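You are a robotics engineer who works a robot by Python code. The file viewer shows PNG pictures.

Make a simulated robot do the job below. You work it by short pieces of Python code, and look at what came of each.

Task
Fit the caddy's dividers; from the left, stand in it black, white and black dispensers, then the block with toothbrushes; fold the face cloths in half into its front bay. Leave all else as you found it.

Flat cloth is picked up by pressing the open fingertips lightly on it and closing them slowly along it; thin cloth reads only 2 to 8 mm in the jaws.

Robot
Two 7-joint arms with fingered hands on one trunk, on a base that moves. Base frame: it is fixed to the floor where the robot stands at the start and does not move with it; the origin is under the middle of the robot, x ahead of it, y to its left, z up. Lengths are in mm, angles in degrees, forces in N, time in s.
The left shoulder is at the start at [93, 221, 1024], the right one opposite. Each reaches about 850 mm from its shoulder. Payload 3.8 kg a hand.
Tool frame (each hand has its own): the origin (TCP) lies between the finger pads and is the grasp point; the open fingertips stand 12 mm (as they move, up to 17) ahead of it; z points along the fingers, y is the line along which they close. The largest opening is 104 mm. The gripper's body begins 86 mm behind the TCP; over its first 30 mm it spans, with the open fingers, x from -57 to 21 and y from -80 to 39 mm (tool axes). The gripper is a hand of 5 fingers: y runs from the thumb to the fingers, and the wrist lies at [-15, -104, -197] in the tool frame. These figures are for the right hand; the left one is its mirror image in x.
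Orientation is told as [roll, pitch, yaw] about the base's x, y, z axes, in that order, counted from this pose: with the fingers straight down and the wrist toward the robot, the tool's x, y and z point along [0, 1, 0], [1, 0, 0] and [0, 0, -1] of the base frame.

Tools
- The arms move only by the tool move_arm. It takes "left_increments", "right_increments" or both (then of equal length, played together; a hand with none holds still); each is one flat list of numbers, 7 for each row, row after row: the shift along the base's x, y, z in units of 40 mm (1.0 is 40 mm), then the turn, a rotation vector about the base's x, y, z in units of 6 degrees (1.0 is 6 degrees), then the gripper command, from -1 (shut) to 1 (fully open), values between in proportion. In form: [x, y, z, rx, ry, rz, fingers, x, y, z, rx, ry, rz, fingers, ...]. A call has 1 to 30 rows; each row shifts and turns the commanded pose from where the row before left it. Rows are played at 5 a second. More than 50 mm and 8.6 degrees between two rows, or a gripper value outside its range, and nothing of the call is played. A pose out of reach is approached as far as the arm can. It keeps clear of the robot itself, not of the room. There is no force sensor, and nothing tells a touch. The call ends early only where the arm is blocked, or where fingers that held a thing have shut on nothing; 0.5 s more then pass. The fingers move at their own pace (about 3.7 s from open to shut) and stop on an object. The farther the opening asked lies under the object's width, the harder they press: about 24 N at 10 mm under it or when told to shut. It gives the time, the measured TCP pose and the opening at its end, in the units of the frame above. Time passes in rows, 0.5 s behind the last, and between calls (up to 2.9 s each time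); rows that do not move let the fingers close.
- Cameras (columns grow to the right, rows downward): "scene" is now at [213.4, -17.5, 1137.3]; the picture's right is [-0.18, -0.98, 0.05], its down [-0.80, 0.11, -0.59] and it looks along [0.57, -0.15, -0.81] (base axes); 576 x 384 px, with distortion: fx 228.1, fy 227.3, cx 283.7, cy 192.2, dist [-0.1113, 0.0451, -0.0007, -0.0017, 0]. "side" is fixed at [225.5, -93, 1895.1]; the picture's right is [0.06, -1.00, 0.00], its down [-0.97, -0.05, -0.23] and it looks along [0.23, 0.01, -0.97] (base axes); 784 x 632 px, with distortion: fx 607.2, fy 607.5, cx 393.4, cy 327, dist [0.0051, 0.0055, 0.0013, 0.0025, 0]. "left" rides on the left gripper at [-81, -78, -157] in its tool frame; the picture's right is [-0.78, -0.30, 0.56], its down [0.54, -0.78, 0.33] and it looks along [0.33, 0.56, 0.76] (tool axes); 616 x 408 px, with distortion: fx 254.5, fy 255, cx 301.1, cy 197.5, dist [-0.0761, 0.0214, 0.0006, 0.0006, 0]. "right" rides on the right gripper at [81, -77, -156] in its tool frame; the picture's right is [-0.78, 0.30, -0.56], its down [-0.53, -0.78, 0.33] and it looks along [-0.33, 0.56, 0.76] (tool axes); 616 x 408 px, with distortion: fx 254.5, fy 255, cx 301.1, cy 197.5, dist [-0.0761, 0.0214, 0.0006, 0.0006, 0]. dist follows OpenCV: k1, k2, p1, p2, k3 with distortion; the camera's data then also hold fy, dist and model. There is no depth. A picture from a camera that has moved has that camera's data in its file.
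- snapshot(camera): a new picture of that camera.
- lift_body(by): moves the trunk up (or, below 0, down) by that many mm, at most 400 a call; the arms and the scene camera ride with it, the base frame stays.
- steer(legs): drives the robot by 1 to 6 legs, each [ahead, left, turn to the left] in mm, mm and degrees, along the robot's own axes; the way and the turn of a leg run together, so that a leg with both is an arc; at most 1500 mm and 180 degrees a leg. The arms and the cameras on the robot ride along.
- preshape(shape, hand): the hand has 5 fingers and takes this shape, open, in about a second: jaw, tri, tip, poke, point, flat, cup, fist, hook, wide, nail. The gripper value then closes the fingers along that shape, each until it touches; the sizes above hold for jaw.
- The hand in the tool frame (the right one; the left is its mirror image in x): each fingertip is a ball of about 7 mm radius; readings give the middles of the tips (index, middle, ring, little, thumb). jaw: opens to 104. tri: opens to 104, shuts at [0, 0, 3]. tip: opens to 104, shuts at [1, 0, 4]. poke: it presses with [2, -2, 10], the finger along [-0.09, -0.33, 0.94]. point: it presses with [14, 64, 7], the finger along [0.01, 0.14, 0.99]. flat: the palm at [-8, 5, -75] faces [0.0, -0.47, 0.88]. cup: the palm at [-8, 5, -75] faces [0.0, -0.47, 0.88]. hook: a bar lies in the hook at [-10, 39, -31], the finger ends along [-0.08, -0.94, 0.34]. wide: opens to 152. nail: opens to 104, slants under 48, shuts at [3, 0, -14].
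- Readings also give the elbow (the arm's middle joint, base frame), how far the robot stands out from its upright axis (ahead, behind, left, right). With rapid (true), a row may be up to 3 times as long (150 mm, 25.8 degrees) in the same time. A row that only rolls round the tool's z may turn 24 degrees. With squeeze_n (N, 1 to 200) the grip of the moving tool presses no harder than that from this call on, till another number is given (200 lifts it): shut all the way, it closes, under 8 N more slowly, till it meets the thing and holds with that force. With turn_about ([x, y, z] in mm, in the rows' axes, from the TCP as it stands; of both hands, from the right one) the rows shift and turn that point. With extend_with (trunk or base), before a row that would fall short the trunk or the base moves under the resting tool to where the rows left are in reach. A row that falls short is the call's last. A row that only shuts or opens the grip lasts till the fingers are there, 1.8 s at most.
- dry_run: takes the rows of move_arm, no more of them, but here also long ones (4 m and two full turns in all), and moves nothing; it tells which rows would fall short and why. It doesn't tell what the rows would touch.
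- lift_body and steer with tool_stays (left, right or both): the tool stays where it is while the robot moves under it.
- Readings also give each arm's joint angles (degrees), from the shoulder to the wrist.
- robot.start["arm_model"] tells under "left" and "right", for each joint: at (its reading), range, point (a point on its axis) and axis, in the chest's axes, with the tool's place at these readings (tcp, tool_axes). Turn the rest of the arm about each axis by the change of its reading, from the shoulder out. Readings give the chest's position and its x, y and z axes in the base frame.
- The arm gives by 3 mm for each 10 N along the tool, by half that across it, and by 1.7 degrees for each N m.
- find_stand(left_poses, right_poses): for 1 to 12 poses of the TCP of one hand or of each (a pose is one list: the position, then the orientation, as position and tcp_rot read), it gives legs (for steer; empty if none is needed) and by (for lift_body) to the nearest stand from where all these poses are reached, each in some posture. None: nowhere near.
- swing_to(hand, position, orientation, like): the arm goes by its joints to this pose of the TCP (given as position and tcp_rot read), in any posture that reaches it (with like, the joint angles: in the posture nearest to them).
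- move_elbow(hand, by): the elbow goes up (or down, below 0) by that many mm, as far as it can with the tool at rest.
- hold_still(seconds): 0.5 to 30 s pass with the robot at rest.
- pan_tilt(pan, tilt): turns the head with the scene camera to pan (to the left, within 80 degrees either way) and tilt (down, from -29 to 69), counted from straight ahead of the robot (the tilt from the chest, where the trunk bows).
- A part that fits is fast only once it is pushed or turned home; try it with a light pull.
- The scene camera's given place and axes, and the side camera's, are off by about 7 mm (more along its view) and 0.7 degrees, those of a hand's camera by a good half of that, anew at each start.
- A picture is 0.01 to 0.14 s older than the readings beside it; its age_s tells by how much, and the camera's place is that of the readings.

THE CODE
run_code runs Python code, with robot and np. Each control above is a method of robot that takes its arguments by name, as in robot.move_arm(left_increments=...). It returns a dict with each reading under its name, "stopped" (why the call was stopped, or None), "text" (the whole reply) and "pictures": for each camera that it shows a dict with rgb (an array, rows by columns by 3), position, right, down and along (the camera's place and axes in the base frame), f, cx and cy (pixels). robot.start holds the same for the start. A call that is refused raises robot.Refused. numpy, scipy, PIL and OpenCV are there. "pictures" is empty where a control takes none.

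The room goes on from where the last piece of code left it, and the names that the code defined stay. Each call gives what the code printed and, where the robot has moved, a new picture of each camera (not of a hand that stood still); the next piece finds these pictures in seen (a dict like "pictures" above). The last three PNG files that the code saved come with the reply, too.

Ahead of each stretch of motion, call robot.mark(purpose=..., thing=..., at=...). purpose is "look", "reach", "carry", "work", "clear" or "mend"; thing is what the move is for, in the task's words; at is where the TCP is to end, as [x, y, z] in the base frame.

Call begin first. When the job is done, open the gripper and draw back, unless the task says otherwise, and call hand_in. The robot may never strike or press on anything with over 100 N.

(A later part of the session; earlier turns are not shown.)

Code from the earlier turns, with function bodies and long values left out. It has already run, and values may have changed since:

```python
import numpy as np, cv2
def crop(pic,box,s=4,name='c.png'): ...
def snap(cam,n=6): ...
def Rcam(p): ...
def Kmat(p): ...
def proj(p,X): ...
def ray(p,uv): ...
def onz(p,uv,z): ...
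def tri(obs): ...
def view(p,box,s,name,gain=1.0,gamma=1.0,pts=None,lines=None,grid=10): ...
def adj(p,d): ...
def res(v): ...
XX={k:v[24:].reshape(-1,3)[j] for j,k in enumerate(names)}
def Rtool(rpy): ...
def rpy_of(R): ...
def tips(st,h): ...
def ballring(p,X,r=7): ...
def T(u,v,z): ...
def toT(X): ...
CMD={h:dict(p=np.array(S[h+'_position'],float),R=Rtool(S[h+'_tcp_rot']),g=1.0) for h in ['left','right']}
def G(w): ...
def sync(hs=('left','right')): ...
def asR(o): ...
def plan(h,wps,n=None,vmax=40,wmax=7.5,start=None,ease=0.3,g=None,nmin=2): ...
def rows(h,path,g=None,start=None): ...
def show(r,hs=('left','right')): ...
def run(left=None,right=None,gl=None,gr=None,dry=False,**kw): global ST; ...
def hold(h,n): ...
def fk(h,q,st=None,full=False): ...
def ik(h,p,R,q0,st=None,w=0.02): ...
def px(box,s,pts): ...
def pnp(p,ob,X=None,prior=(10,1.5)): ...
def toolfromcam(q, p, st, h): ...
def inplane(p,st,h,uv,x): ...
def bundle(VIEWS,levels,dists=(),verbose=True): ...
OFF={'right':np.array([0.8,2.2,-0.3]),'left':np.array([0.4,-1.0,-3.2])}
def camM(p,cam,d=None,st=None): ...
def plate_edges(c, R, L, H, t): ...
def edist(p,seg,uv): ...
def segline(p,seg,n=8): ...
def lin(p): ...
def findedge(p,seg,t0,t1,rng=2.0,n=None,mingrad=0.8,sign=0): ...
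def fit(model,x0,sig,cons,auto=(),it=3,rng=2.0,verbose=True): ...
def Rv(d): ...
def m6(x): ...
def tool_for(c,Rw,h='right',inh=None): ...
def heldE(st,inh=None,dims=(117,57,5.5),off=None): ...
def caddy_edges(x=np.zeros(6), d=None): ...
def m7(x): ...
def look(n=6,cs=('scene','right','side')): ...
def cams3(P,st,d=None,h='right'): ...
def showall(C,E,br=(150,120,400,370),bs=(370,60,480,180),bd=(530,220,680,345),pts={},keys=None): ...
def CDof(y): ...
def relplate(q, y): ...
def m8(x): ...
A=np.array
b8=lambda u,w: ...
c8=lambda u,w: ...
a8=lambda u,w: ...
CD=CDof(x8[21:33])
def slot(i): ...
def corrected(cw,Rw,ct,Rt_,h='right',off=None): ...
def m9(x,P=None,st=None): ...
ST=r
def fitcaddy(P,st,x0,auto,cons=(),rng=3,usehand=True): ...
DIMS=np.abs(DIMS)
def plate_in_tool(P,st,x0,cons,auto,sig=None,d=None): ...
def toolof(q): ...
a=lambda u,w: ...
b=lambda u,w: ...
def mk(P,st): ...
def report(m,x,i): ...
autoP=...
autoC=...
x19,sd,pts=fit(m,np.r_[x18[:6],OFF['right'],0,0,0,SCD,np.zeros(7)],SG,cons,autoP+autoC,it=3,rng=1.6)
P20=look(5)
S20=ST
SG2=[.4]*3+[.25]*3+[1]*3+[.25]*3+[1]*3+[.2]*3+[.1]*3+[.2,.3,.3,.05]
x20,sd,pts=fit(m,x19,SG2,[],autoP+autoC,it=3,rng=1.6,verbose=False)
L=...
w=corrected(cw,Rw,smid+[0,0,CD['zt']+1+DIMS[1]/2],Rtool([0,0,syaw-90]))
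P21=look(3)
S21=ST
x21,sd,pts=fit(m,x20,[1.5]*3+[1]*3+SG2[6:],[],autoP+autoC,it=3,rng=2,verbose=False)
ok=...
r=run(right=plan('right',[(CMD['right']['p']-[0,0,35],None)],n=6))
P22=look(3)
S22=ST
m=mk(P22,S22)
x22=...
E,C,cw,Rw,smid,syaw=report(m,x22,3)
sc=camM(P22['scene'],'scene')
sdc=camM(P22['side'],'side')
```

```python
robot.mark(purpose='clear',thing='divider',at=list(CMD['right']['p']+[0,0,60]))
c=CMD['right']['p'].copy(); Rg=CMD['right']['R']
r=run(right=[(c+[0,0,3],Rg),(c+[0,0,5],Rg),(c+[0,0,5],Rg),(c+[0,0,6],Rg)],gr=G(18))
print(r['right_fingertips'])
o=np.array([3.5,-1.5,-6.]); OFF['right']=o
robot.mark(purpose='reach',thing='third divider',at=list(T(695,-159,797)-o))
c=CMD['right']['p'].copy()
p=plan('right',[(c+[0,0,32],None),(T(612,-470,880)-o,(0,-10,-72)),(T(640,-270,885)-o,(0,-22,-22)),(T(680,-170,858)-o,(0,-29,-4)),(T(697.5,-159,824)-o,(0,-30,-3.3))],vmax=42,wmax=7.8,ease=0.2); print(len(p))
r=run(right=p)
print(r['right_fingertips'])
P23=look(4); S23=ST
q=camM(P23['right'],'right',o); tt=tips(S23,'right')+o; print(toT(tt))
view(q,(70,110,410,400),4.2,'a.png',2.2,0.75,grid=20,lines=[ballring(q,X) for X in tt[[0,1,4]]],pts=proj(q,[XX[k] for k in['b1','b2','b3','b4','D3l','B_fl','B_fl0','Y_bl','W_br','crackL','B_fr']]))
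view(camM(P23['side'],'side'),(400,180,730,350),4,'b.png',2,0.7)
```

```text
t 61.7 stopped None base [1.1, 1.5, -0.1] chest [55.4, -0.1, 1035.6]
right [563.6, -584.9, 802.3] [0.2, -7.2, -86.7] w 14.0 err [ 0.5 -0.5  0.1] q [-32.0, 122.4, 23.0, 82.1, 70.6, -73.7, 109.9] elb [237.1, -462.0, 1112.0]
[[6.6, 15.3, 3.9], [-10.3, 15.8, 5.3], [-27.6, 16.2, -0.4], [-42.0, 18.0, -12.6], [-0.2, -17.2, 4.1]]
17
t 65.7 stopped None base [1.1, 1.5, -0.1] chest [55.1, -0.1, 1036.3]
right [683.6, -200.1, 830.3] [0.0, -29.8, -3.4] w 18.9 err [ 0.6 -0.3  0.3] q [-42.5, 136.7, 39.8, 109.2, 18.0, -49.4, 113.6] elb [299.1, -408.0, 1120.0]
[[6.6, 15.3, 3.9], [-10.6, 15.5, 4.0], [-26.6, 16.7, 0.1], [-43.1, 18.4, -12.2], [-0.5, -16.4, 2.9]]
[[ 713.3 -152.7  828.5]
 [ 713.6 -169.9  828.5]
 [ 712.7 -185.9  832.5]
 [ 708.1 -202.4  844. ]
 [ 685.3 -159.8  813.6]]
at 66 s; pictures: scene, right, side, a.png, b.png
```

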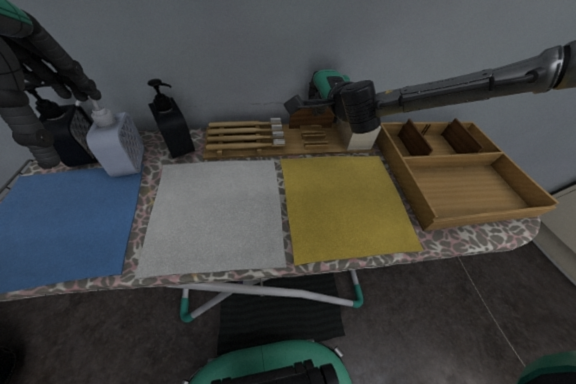

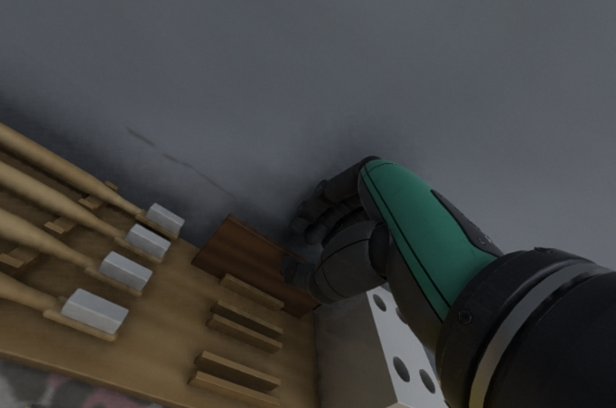

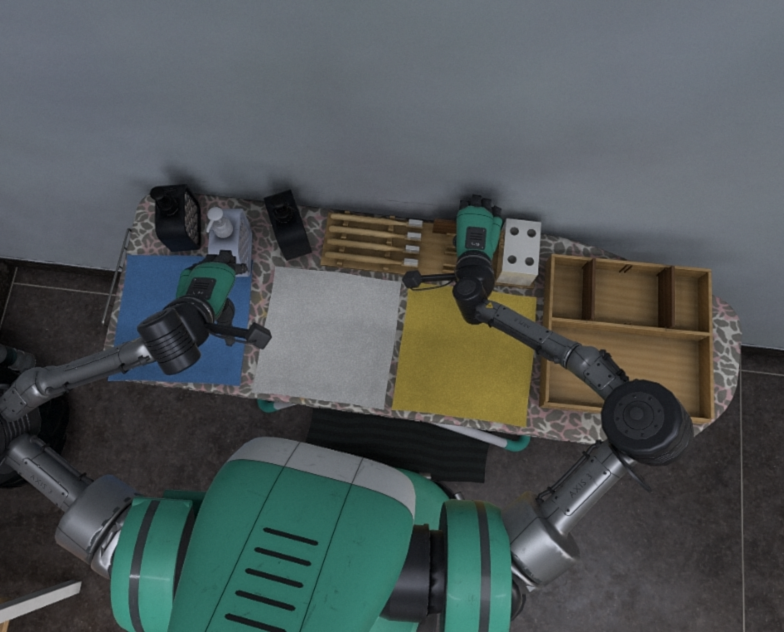

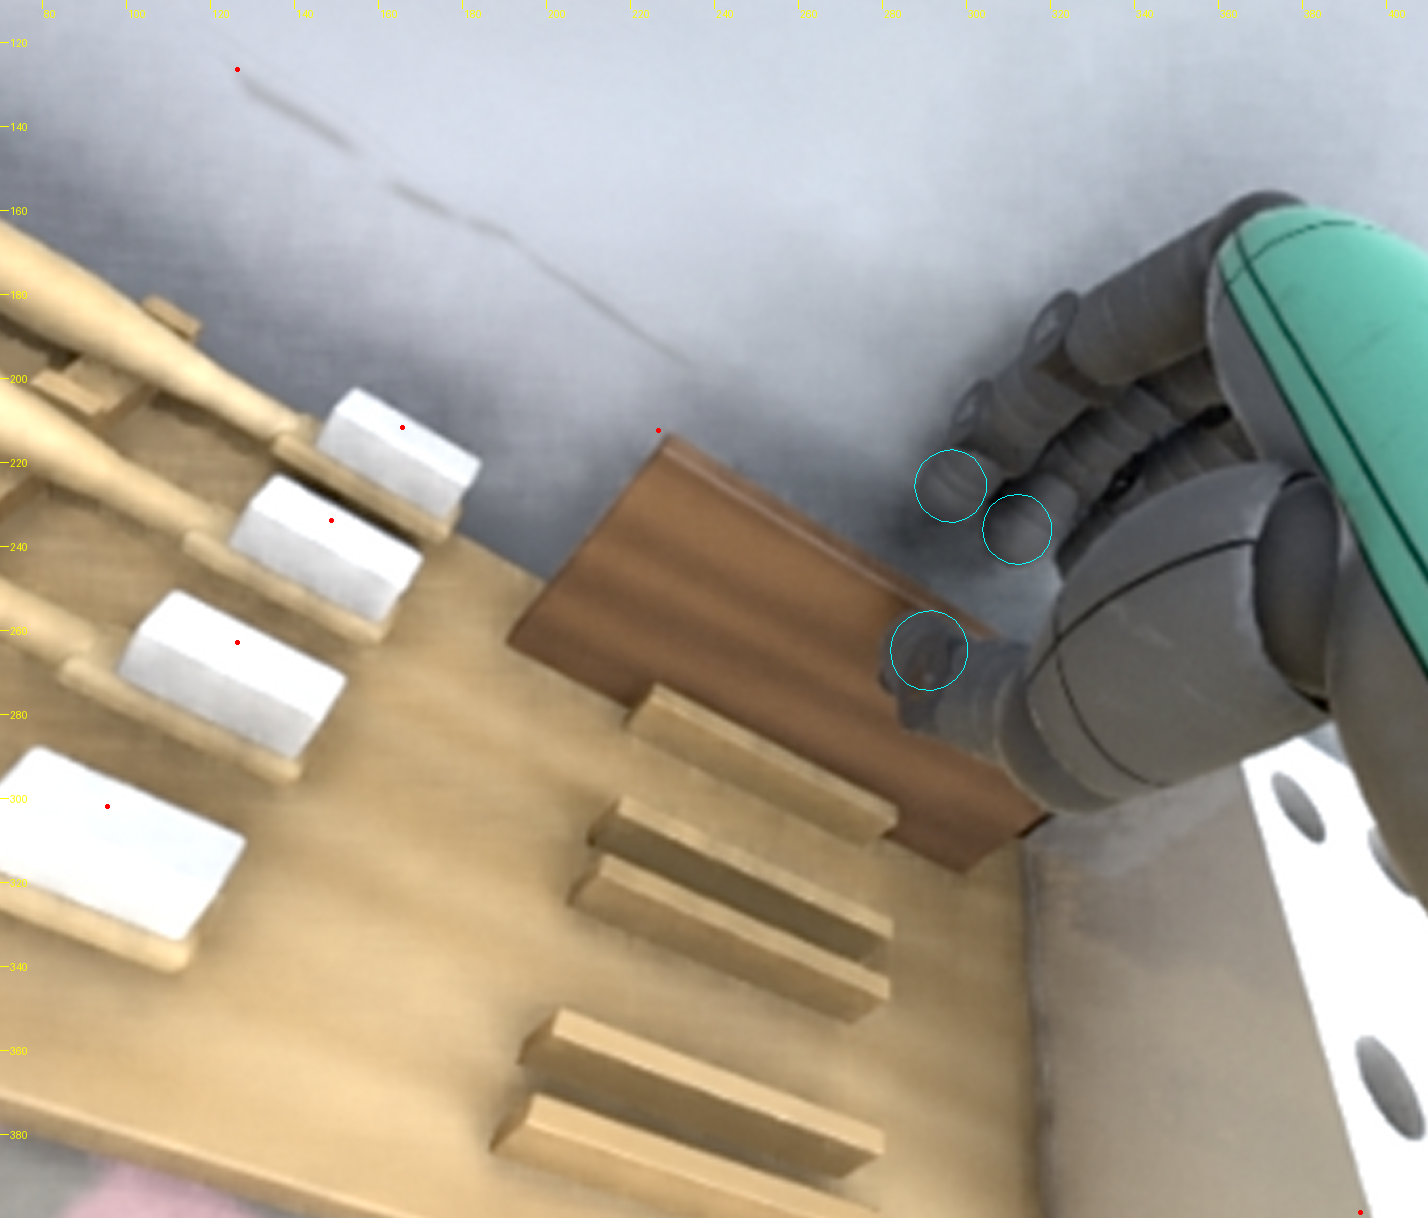

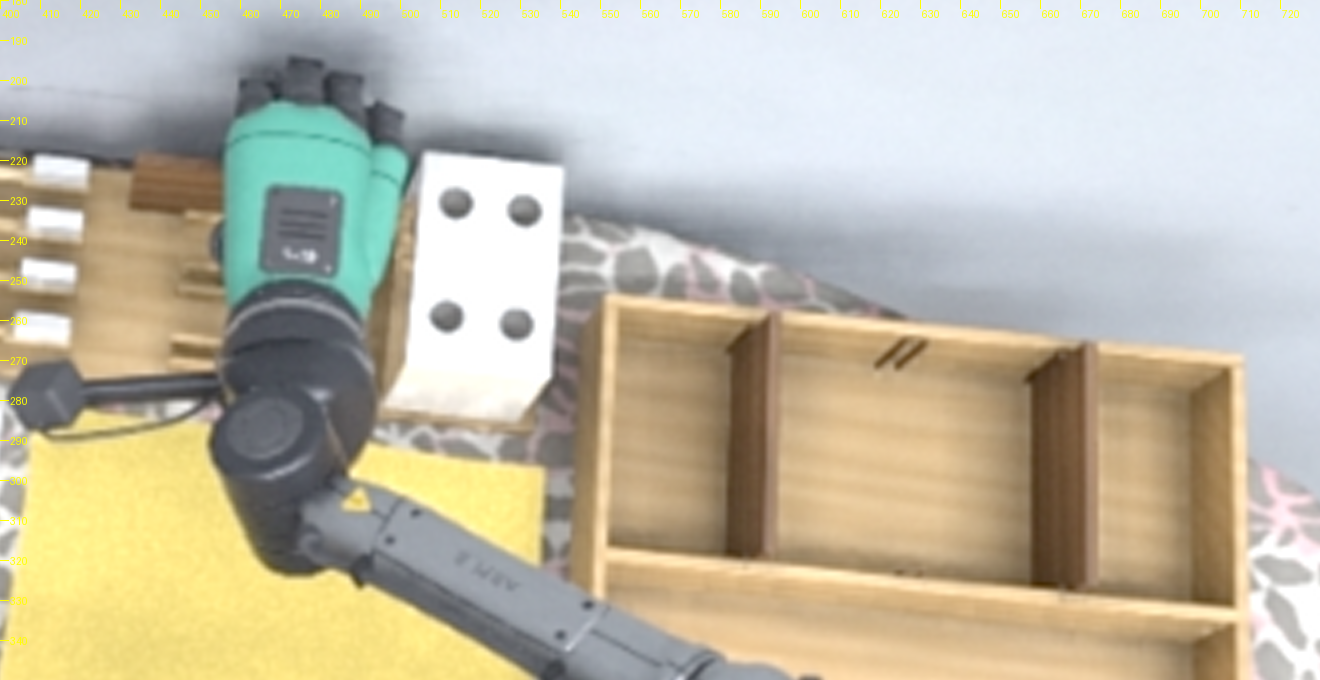

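```python
r=run(right=plan('right',[(T(696.5,-159,803.5)-o,None)],n=4))
if np.abs(A(r['right_position'])-CMD['right']['p']).max()<2.5:
    p=plan('right',[(T(693,-159,800)-o,(0,-26,-3.3)),(T(691,-159,797)-o,(0,-20,-3.3))],n=4)
    Rg=p[-1][1]
    r=run(right=p+[(T(693.5,-159,797)-o,Rg),(T(695.5,-159,797)-o,Rg),(T(695.5,-159,797)-o,Rg)],gr=[G(18)]*4+[-1]*3,squeeze_n=12)
    print(r['right_fingertips'])
    if np.abs(A(r['right_position'])-CMD['right']['p']).max()<2.5:
        robot.mark(purpose='carry',thing='third divider',at=list(T(605,-480,800)))
        r=run(right=plan('right',[(T(691,-159,822)-o,None),(T(650,-172,885)-o,(0,-8,-6))],n=9))
print(r['right_fingertips'])
P24=look(5); S24=ST
q=camM(P24['right'],'right',o); tt=tips(S24,'right')+o; sc=camM(P24['scene'],'scene')
Rt,t=toolof(q); E=plate_edges(t+Rt@x20[:3],Rt@Rv(x20[3:6]),*DIMS)
view(q,(170,150,380,340),6,'a.png',2.2,0.75,grid=20,lines=[segline(q,E[k]) for k in ['top_b','bot_f','near_b']])
view(sc,(280,50,380,140),10,'b.png',2.2,0.7)
```

```text
t 66.8 stopped None base [1.1, 1.5, -0.1] chest [55.3, -0.1, 1036.3]
right [682.4, -200.1, 809.9] [0.0, -29.8, -3.5] w 19.0 err [ 0.4 -0.4  0.4] q [-45.7, 137.0, 40.0, 108.5, 14.7, -50.3, 116.0] elb [305.2, -405.9, 1109.1]
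t 68.9 stopped None base [1.1, 1.5, -0.1] chest [54.7, -0.1, 1036.8]
right [680.9, -199.7, 803.2] [0.1, -19.7, -3.1] w 1.4 err [-0.1 -0.   0.2] q [-44.3, 138.1, 41.5, 104.2, 33.1, -43.2, 102.1] elb [305.9, -400.9, 1117.2]
[[6.2, 5.3, 3.8], [-11.4, 5.8, 3.0], [-28.2, 5.6, 1.2], [-42.9, 7.1, -11.9], [-0.4, -10.7, 2.8]]
t 71.2 stopped None base [1.1, 1.5, -0.1] chest [55.6, 0.2, 1035.4]
right [635.3, -210.5, 891.7] [0.2, -7.7, -6.1] w 1.3 err [ 0.5 -0.6  0.7] q [-28.5, 133.5, 44.1, 107.8, 70.4, -50.7, 74.2] elb [262.1, -418.9, 1160.1]
[[5.2, 7.3, 4.4], [-11.4, 5.8, 3.0], [-28.0, 4.3, -0.2], [-42.2, 5.8, -12.4], [1.7, -10.2, 3.5]]
at 71 s; pictures: scene, right, side, a.png, b.png
```

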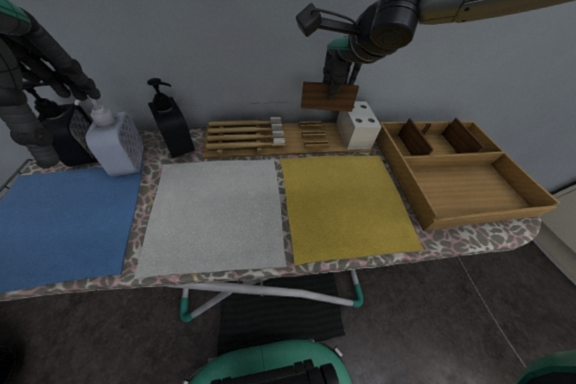

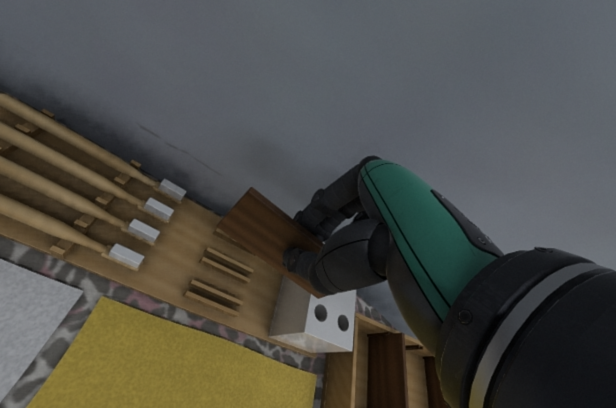

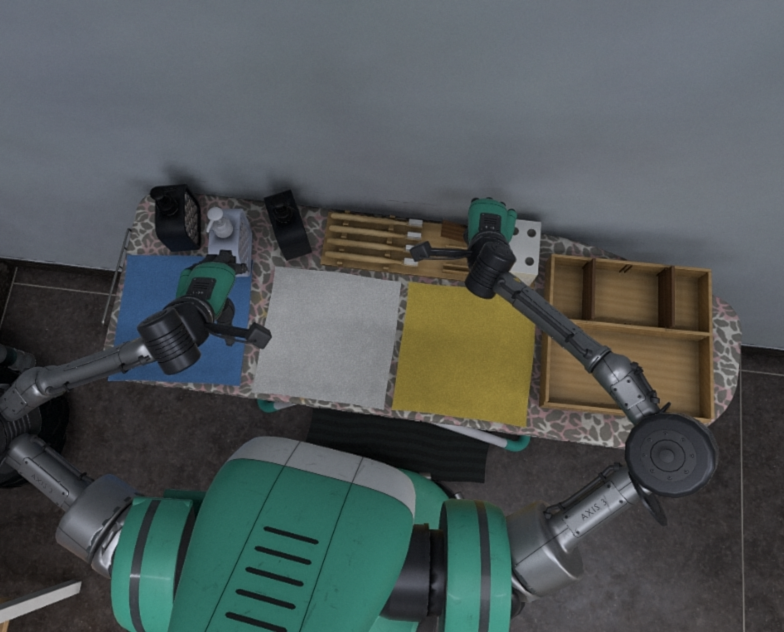

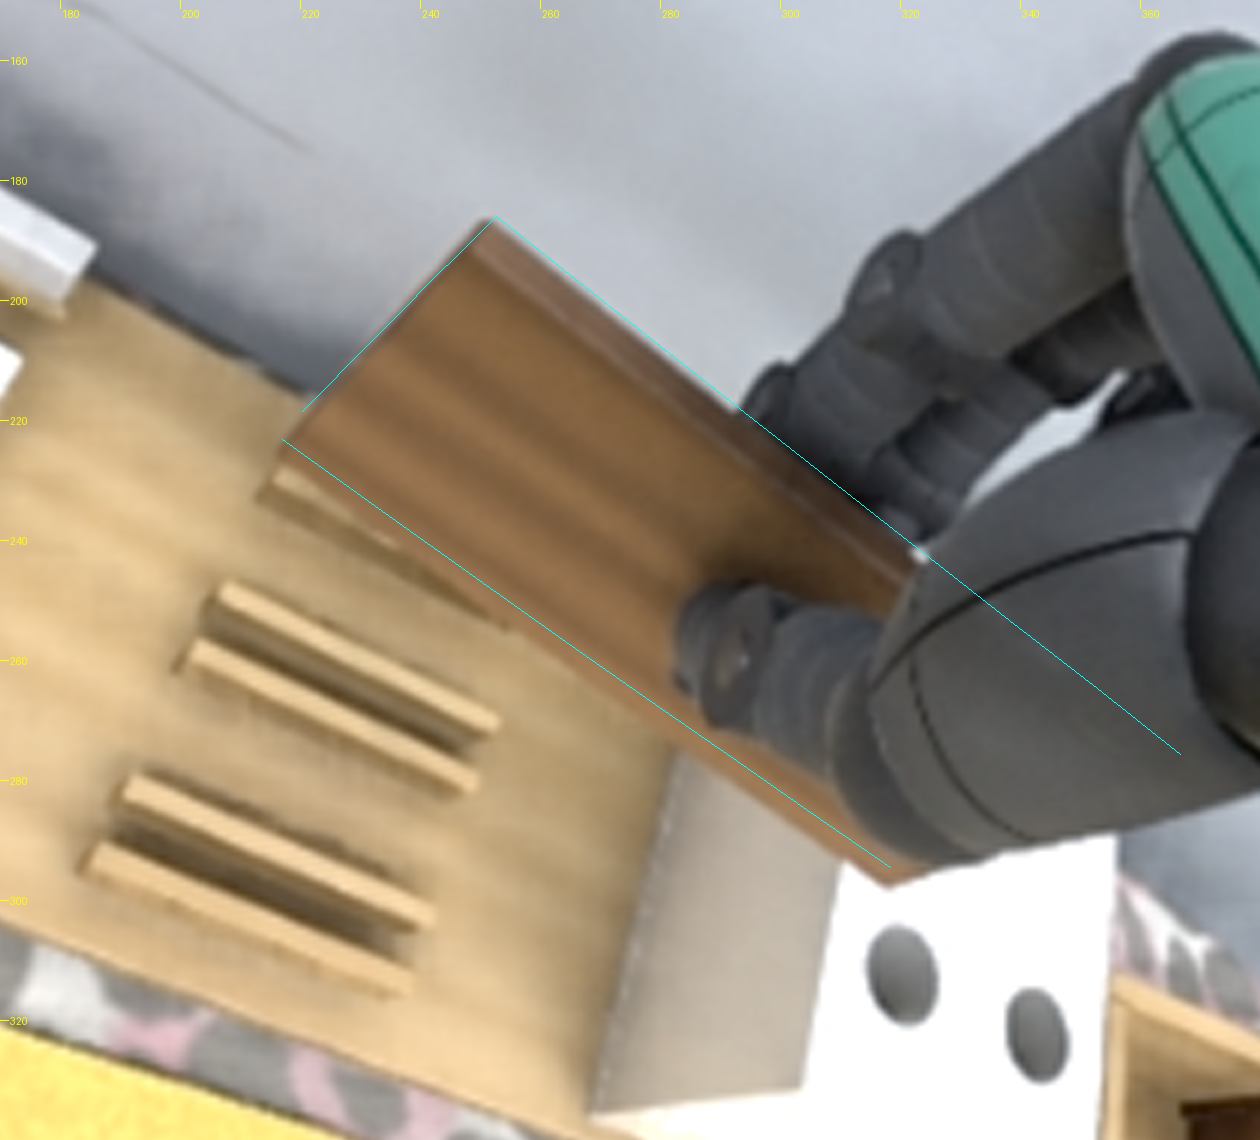

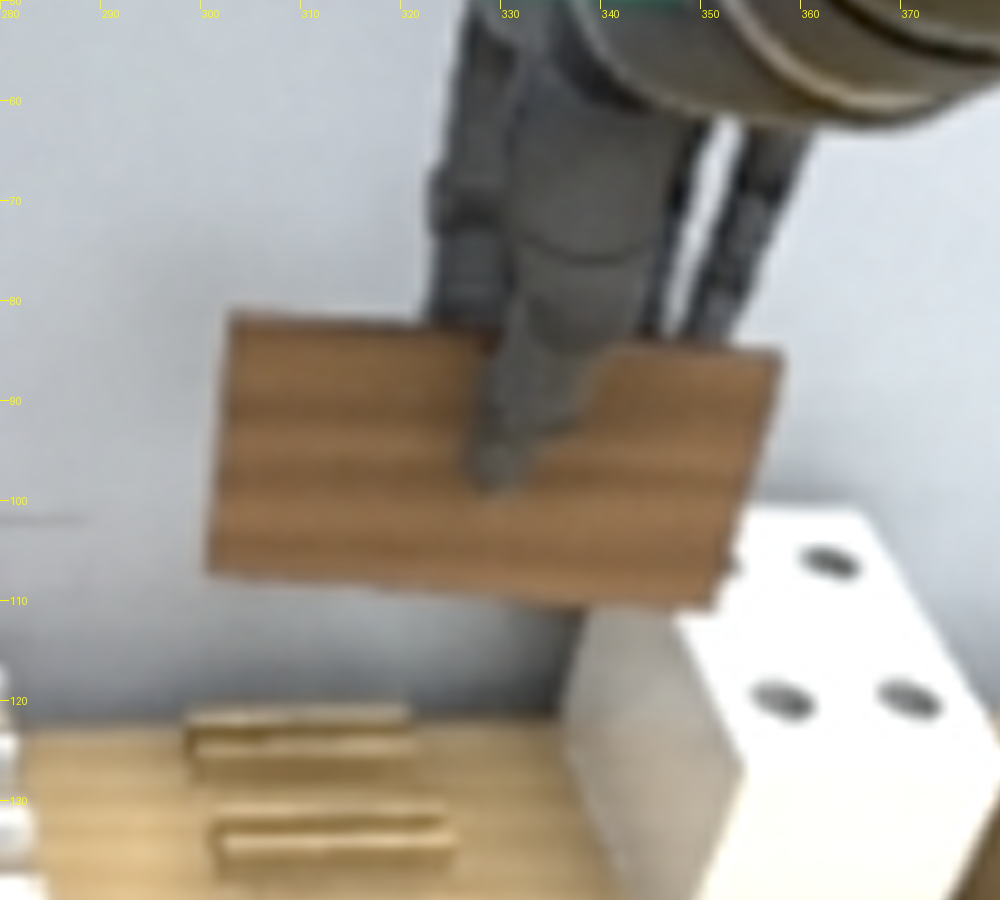

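```python
a=lambda u,w:A((170+u/6,150+w/6)); b=lambda u,w:A((280+u/10,50+w/10))
cons=[('r',('top_b',0),a(487,218)),('r',('top_f',0),a(469,251)),('r',('bot_f',0),a(279,456)),('r',('bot_f',1),a(889,887)),('s',('top_b',0),b(229,310)),('s',('top_b',1),b(786,352)),('s',('bot_f',1),b(716,611)),('s',('bot_f',0),b(205,574))]
auto=[('r','top_b',0.03,0.4),('r','near_b',0.1,0.7),('r','bot_f',0.35,0.5),('r','bot_f',0.65,0.95),('s','top_b',0.03,0.3),('s','top_b',0.9,0.98),('s','far_f',0.1,0.9),('s','near_f',0.1,0.8),('s','bot_f',0.05,0.5)]
x24,(E,C),pts=plate_in_tool(P24,S24,x20[:6],cons,auto,sig=[3,3,2]+[5]*3+[2.5]*3)
INH=dict(c=x24[:3].copy(),R=Rv(x24[3:6]))
OFF['right']=np.array([7,-3.5,-5.7]); RsB=Rtool([0,0,syaw-90])
w1=tool_for(T(612,-310,872),Rtool([0,0,-48])); w2=tool_for(slot(2)+T(0,22,856),Rtool([0,0,-89])); w3=tool_for(slot(2)+[0,0,CD['zt']+8+29.5],RsB)
p=plan('right',[w1,w2,w3],vmax=38,wmax=7); print(len(p))
r=run(right=p); print(r['right_fingertips'])
P25=look(6); S25=ST
m=mk(P25,S25); x0=np.r_[x24[:6],x20[6:]]; E,C=m(x0)
L=[segline(C['r'],e,12) for k,e in E.items() if any(k.startswith(z) for z in ['bot_f','ribM','ribB'])]
view(C['r'],(170,165,270,270),10,'a.png',2.0,0.75,grid=5,lines=L)
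view(C['r'],(270,260,370,330),12,'b.png',2.0,0.75,grid=5,lines=L)
view(C['r'],(100,100,420,408),4,'c.png',2.0,0.75,grid=20,lines=[segline(C['r'],e,12) for e in E.values()])
```

```text
r/top_b n14 -0.02±0.11; r/near_b n7 0.00±0.09; r/bot_f n4 -0.09±0.54; r/bot_f n8 -0.01±0.07; s/top_b n3 -0.02±0.09; s/top_b n2 -0.09±0.00; s/far_f n5 0.02±0.04; s/near_f n4 0.03±0.08; s/bot_f n5 0.10±0.17
[0.28, -3.17, 12.46, 10.56, -1.74, 6.43, 0.62, 2.34, 0.91] [0.28, 0.74, 1.43, 0.52, 0.4, 0.4, 1.45, 0.72, 1.28]
18
t 75.2 stopped None base [1.1, 1.5, -0.1] chest [55.6, 0.1, 1035.4]
right [567.6, -514.1, 849.5] [1.0, -10.8, -86.2] w 0.5 err [ 0.7 -0.4 -0.1] q [-28.5, 124.2, 29.5, 92.5, 67.9, -86.4, 116.3] elb [237.1, -454.0, 1129.2]
[[5.2, 7.3, 4.4], [-11.4, 5.8, 3.0], [-26.6, 2.6, 0.2], [-42.2, 5.8, -12.4], [1.7, -10.2, 3.5]]
at 75 s; pictures: scene, right, side, a.png, b.png, c.png
```

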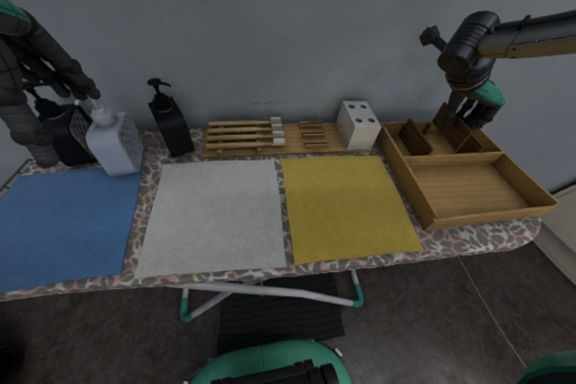

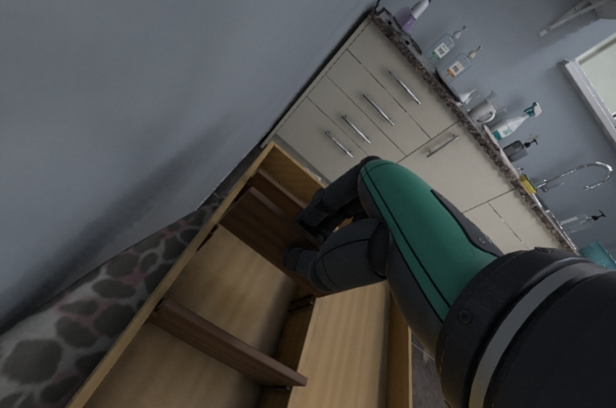

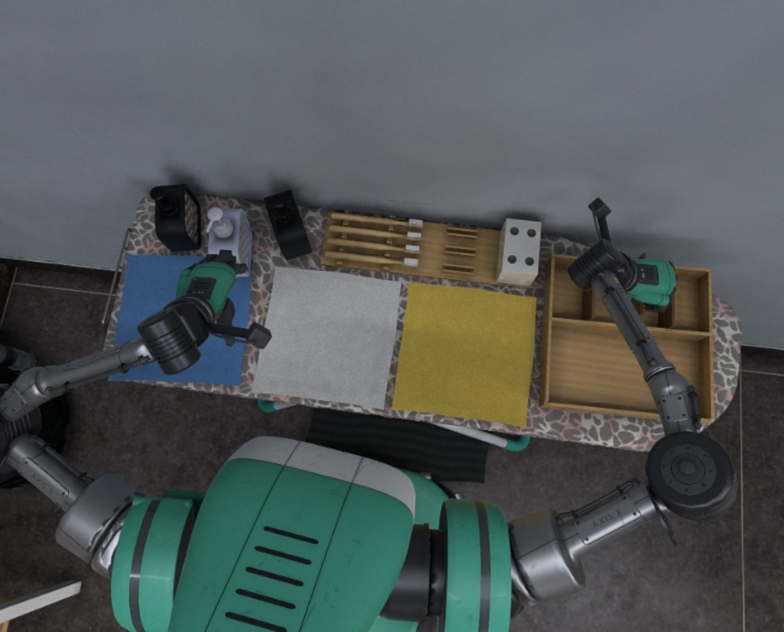

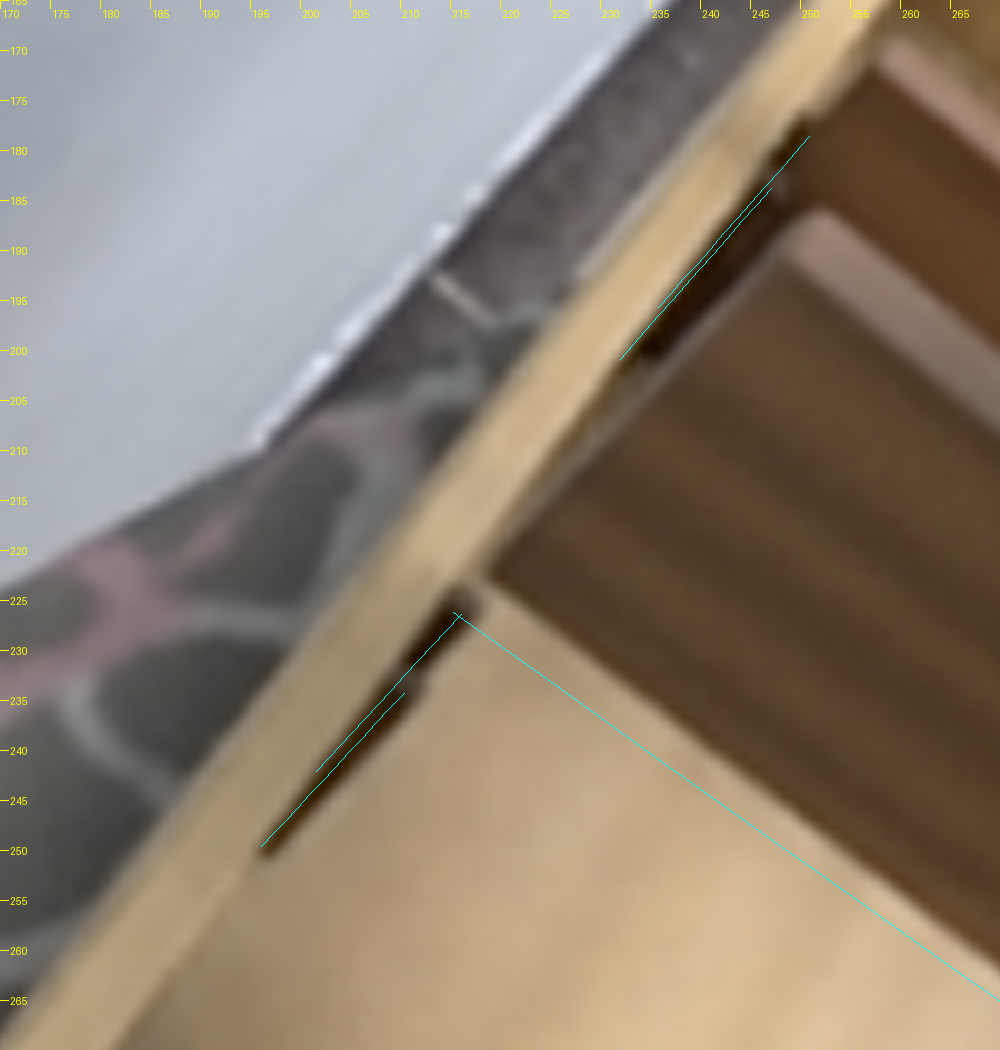

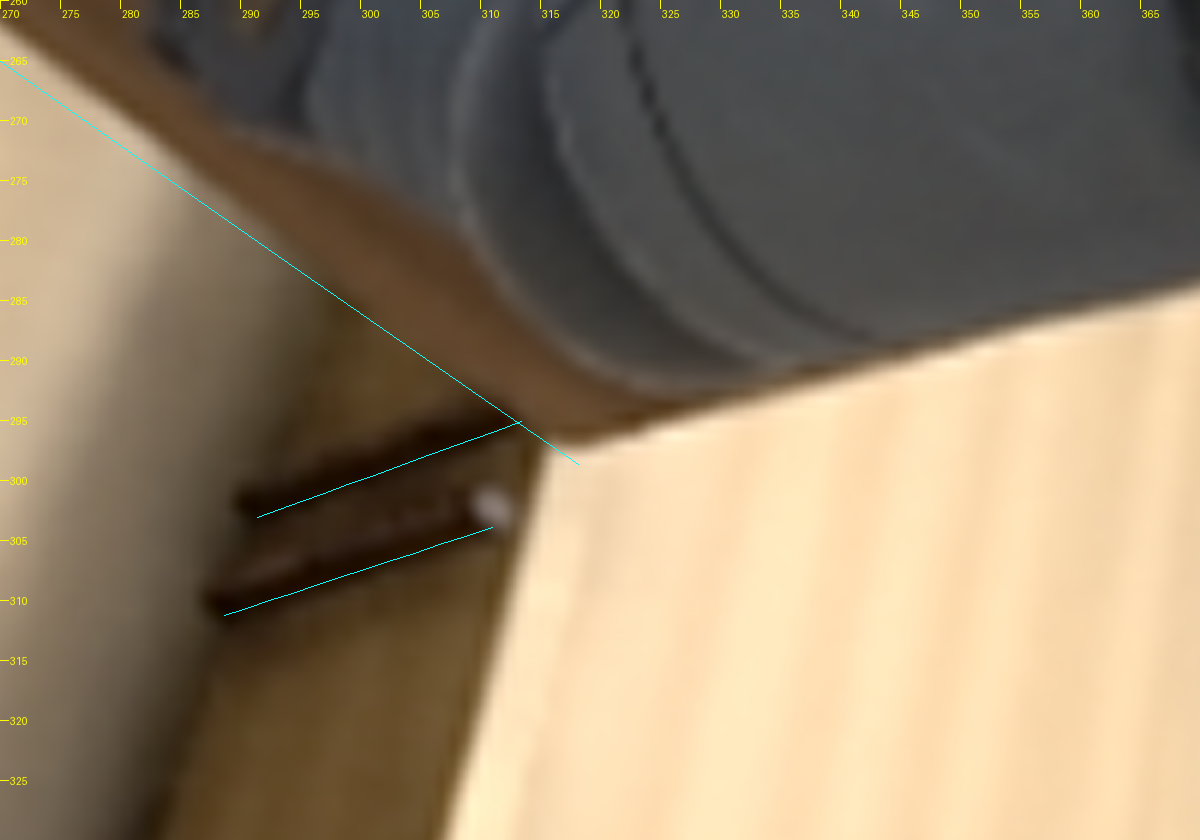

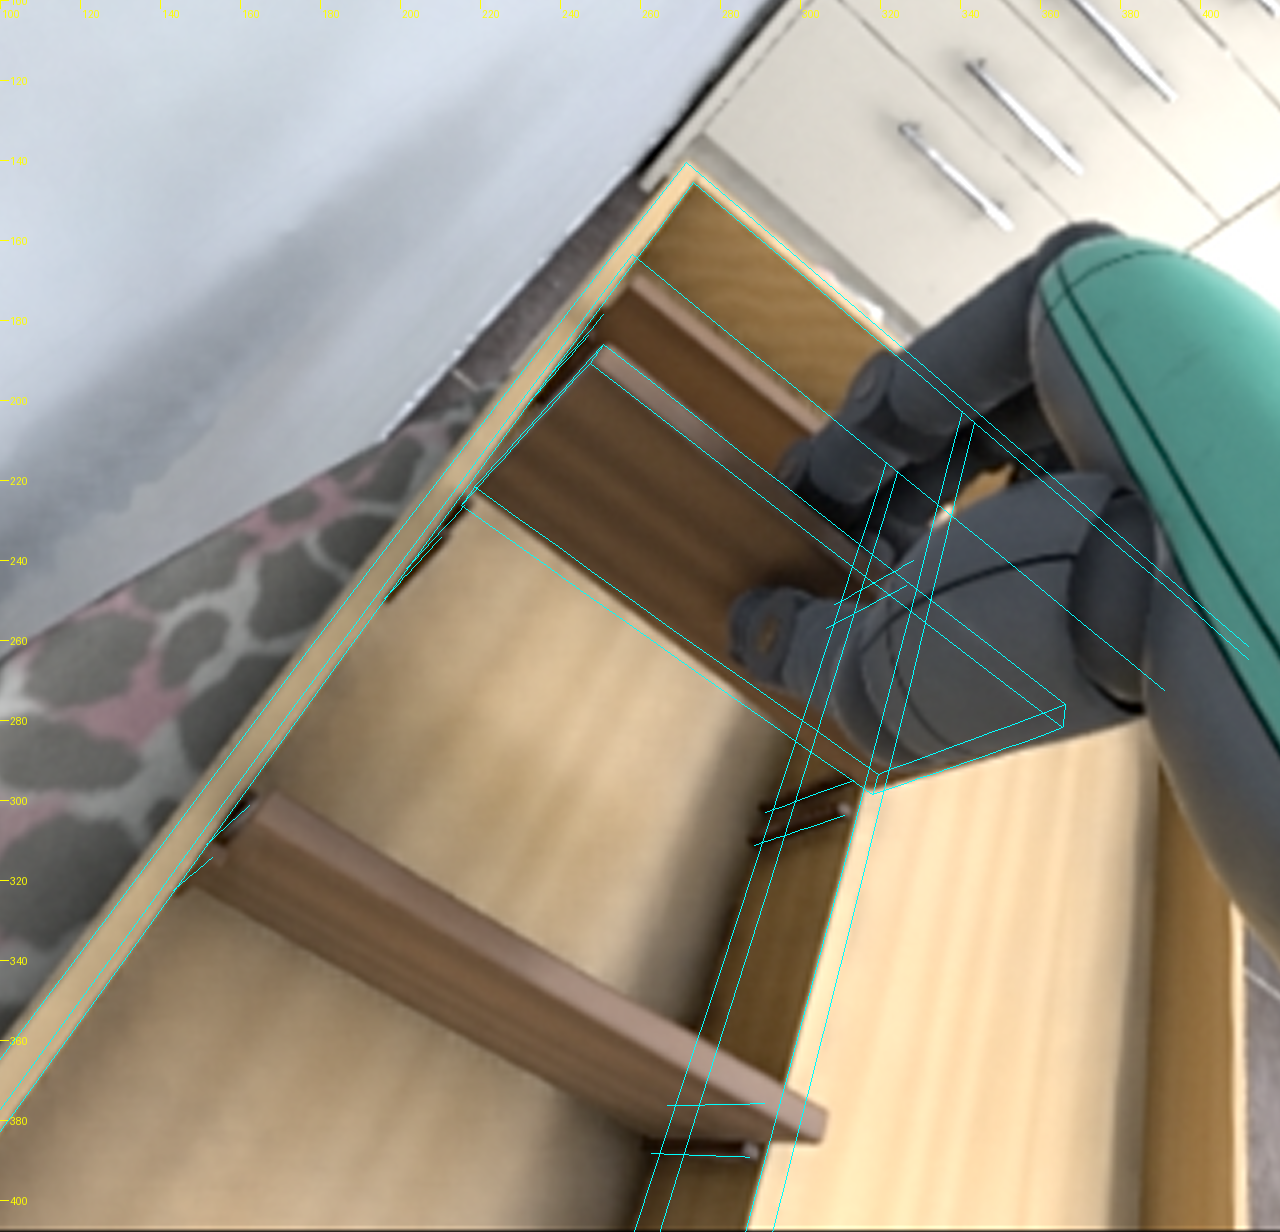

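```python
ribs=[('B2b',(216.6,225.0)),('B2a',(210.9,233.3)),('B3a',(247.6,183.3)),('M2a',(310.9,302.2)),('M1a',(287.8,388)),('B1a',(155,313.3))]
cons=[('r',('rib'+e,0),A(uv)) for e,uv in ribs]*3+[('r',('bot_f',1),A((317.3,297.5))),('r',('bot_f',0),A((217.6,222.5))),('r',('top_b',0),A((252.2,185.6))),('r',('top_f',0),A((248.2,190))),('r',('back_out',1),A((100+686/4,100+161/4)))]
autoP2=[('r','bot_f',0.02,0.52),('r','top_b',0.03,0.33),('r','top_f',0.03,0.3),('r','far_f',0.25,0.93),('s','bot_f',0.05,0.3),('s','near_f',0.1,0.85),('s','top_b',0.02,0.12)]
autoC2=[('r','back_in',0.1,0.18),('r','back_in',0.3,0.4),('r','back_in',0.85,0.97),('r','back_out',0.15,0.97),('r','mid_b',0.29,0.44),('r','mid_f',0.29,0.44),('r','right_out',0.02,0.28),('r','right_in',0.02,0.28),
 ('s','right_out',0.3,0.9),('s','left_out',0.1,0.9),('s','back_out',0.3,0.42),('s','back_out',0.02,0.15),('d','left_out',0.05,0.95),('d','left_in',0.05,0.95),('d','mid_b',0.02,0.18),('d','mid_b',0.8,0.97),('d','back_out',0.02,0.12),('d','back_out',0.85,0.97),('d','right_out',0.05,0.9)]
x25,sd,pts=fit(m,x0,[1.5,2,1.2]+[3]*3+[3]*3+[.7]*3+[2]*3+[.3]*3+[.4]*3+[.5,.5,.5,.1],cons,autoP2+autoC2,it=3,rng=1.6)
E,C,cw,Rw,smid,syaw=report(m,x25,2); print(sd[:12].round(2).tolist())
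OFF['right']=x25[6:9].copy()
w=corrected(cw,Rw,smid+[0,0,CD['zt']+2+DIMS[1]/2],Rtool([0,0,syaw-90]))
r=run(right=plan('right',[w],n=4))
P26=look(5); S26=ST
m=mk(P26,S26); x26,sd,pts=fit(m,x25,[.6]*3+[.6]*3+SG2[6:],[],autoP2+autoC2,it=3,rng=1.6,verbose=True)
E,C,cw,Rw,smid,syaw=report(m,x26,2)
L=[segline(C['r'],e,12) for k,e in E.items() if any(k.startswith(z) for z in ['bot_f','near_bot','far_bot','ribM2','ribB2','back_in','mid_b'])]
view(C['r'],(190,195,250,250),14,'a.png',2.0,0.75,grid=5,lines=L)
view(C['r'],(285,270,345,320),14,'b.png',2.0,0.75,grid=5,lines=L)
view(C['s'],(410,90,490,165),12,'c.png',2.0,0.75,grid=5,lines=[segline(C['s'],E[k]) for k in ['bot_f','near_f','far_f','top_b']])
```

```text
r/bot_f n16 0.00±0.03; r/top_b n12 -0.01±0.09; r/top_f n11 -0.01±0.34; r/far_f n7 -0.00±0.13; s/bot_f n2 -0.27±0.09; s/near_f n4 0.05±0.05; s/top_b n2 0.04±0.04; r/back_in n12 -0.01±0.06; r/back_in n9 -0.01±0.11; r/back_in n4 0.24±0.09; r/back_out n35 -0.36±0.60; r/mid_b n12 0.22±0.05; r/mid_f n12 -0.22±0.13; r/right_out n10 -0.01±0.24; r/right_in n13 0.12±0.05; s/right_out n18 -0.00±0.04; s/left_out n21 -0.01±0.08; s/back_out n1 0.08±0.00; s/back_out n3 0.30±0.65; d/left_out n33 0.12±0.11; d/left_in n32 0.12±0.13; d/mid_b n6 -0.00±0.06; d/mid_b n6 -0.06±0.11; d/back_out n3 -0.24±0.20; d/back_out n4 0.05±0.09; d/right_out n27 -0.19±0.31
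corner 0 along 59.20 left -3.97 over rim 8.37
corner 1 along -57.11 left -0.75 over rim 6.96
plate rpy [0.7, -3.86, -94.08] slot yaw -2.45 inh [0.63, -2.68, 12.15, 6.75, -1.16, 7.75] arm [6.71, -2.77, -6.06, 0.16, 0.06, -0.25] cad [0.05, -0.04, 0.03, -0.85, 0.12, 0.01, 0.03]
[0.46, 0.31, 0.69, 0.27, 0.47, 0.33, 0.3, 0.53, 0.35, 0.15, 0.29, 0.08]
t 76.4 stopped None base [1.1, 1.5, -0.1] chest [55.4, -0.0, 1035.4]
right [566.6, -514.8, 844.3] [1.2, -6.6, -84.4] w 0.5 err [ 0.3 -0.6  0.3] q [-27.7, 121.6, 30.0, 92.2, 69.4, -83.9, 112.6] elb [228.2, -461.9, 1123.2]
r/bot_f n16 -0.01±0.08; r/top_b n12 -0.01±0.09; r/top_f n11 -0.00±0.20; r/far_f n7 -0.03±0.14; s/bot_f n2 0.05±0.32; s/near_f n4 0.00±0.04; s/top_b n2 -0.04±0.04; r/back_in n12 0.10±0.06; r/back_in n9 0.00±0.08; r/back_in n4 0.19±0.06; r/back_out n64 -0.20±0.17; r/mid_b n12 0.21±0.03; r/mid_f n12 -0.17±0.12; r/right_out n12 -0.01±0.29; r/right_in n13 0.11±0.07; s/right_out n18 0.01±0.05; s/left_out n21 0.00±0.07; s/back_out n1 0.00±0.00; s/back_out n3 0.22±0.73; d/left_out n33 0.12±0.11; d/left_in n32 0.12±0.13; d/mid_b n6 0.06±0.06; d/mid_b n6 -0.05±0.11; d/back_out n3 -0.23±0.24; d/back_out n4 0.00±0.14; d/right_out n28 -0.19±0.34
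corner 0 along 58.30 left 0.12 over rim 2.46
corner 1 along -58.06 left -0.58 over rim 2.04
plate rpy [0.2, 0.23, -92.1] slot yaw -2.45 inh [0.78, -2.67, 12.16, 6.72, -1.31, 7.64] arm [6.6, -2.96, -6.02, 0.09, 0.05, -0.15] cad [0.05, -0.04, 0.03, -0.85, 0.14, 0.01, 0.04]
at 76 s; pictures: scene, right, side, a.png, b.png, c.png
```

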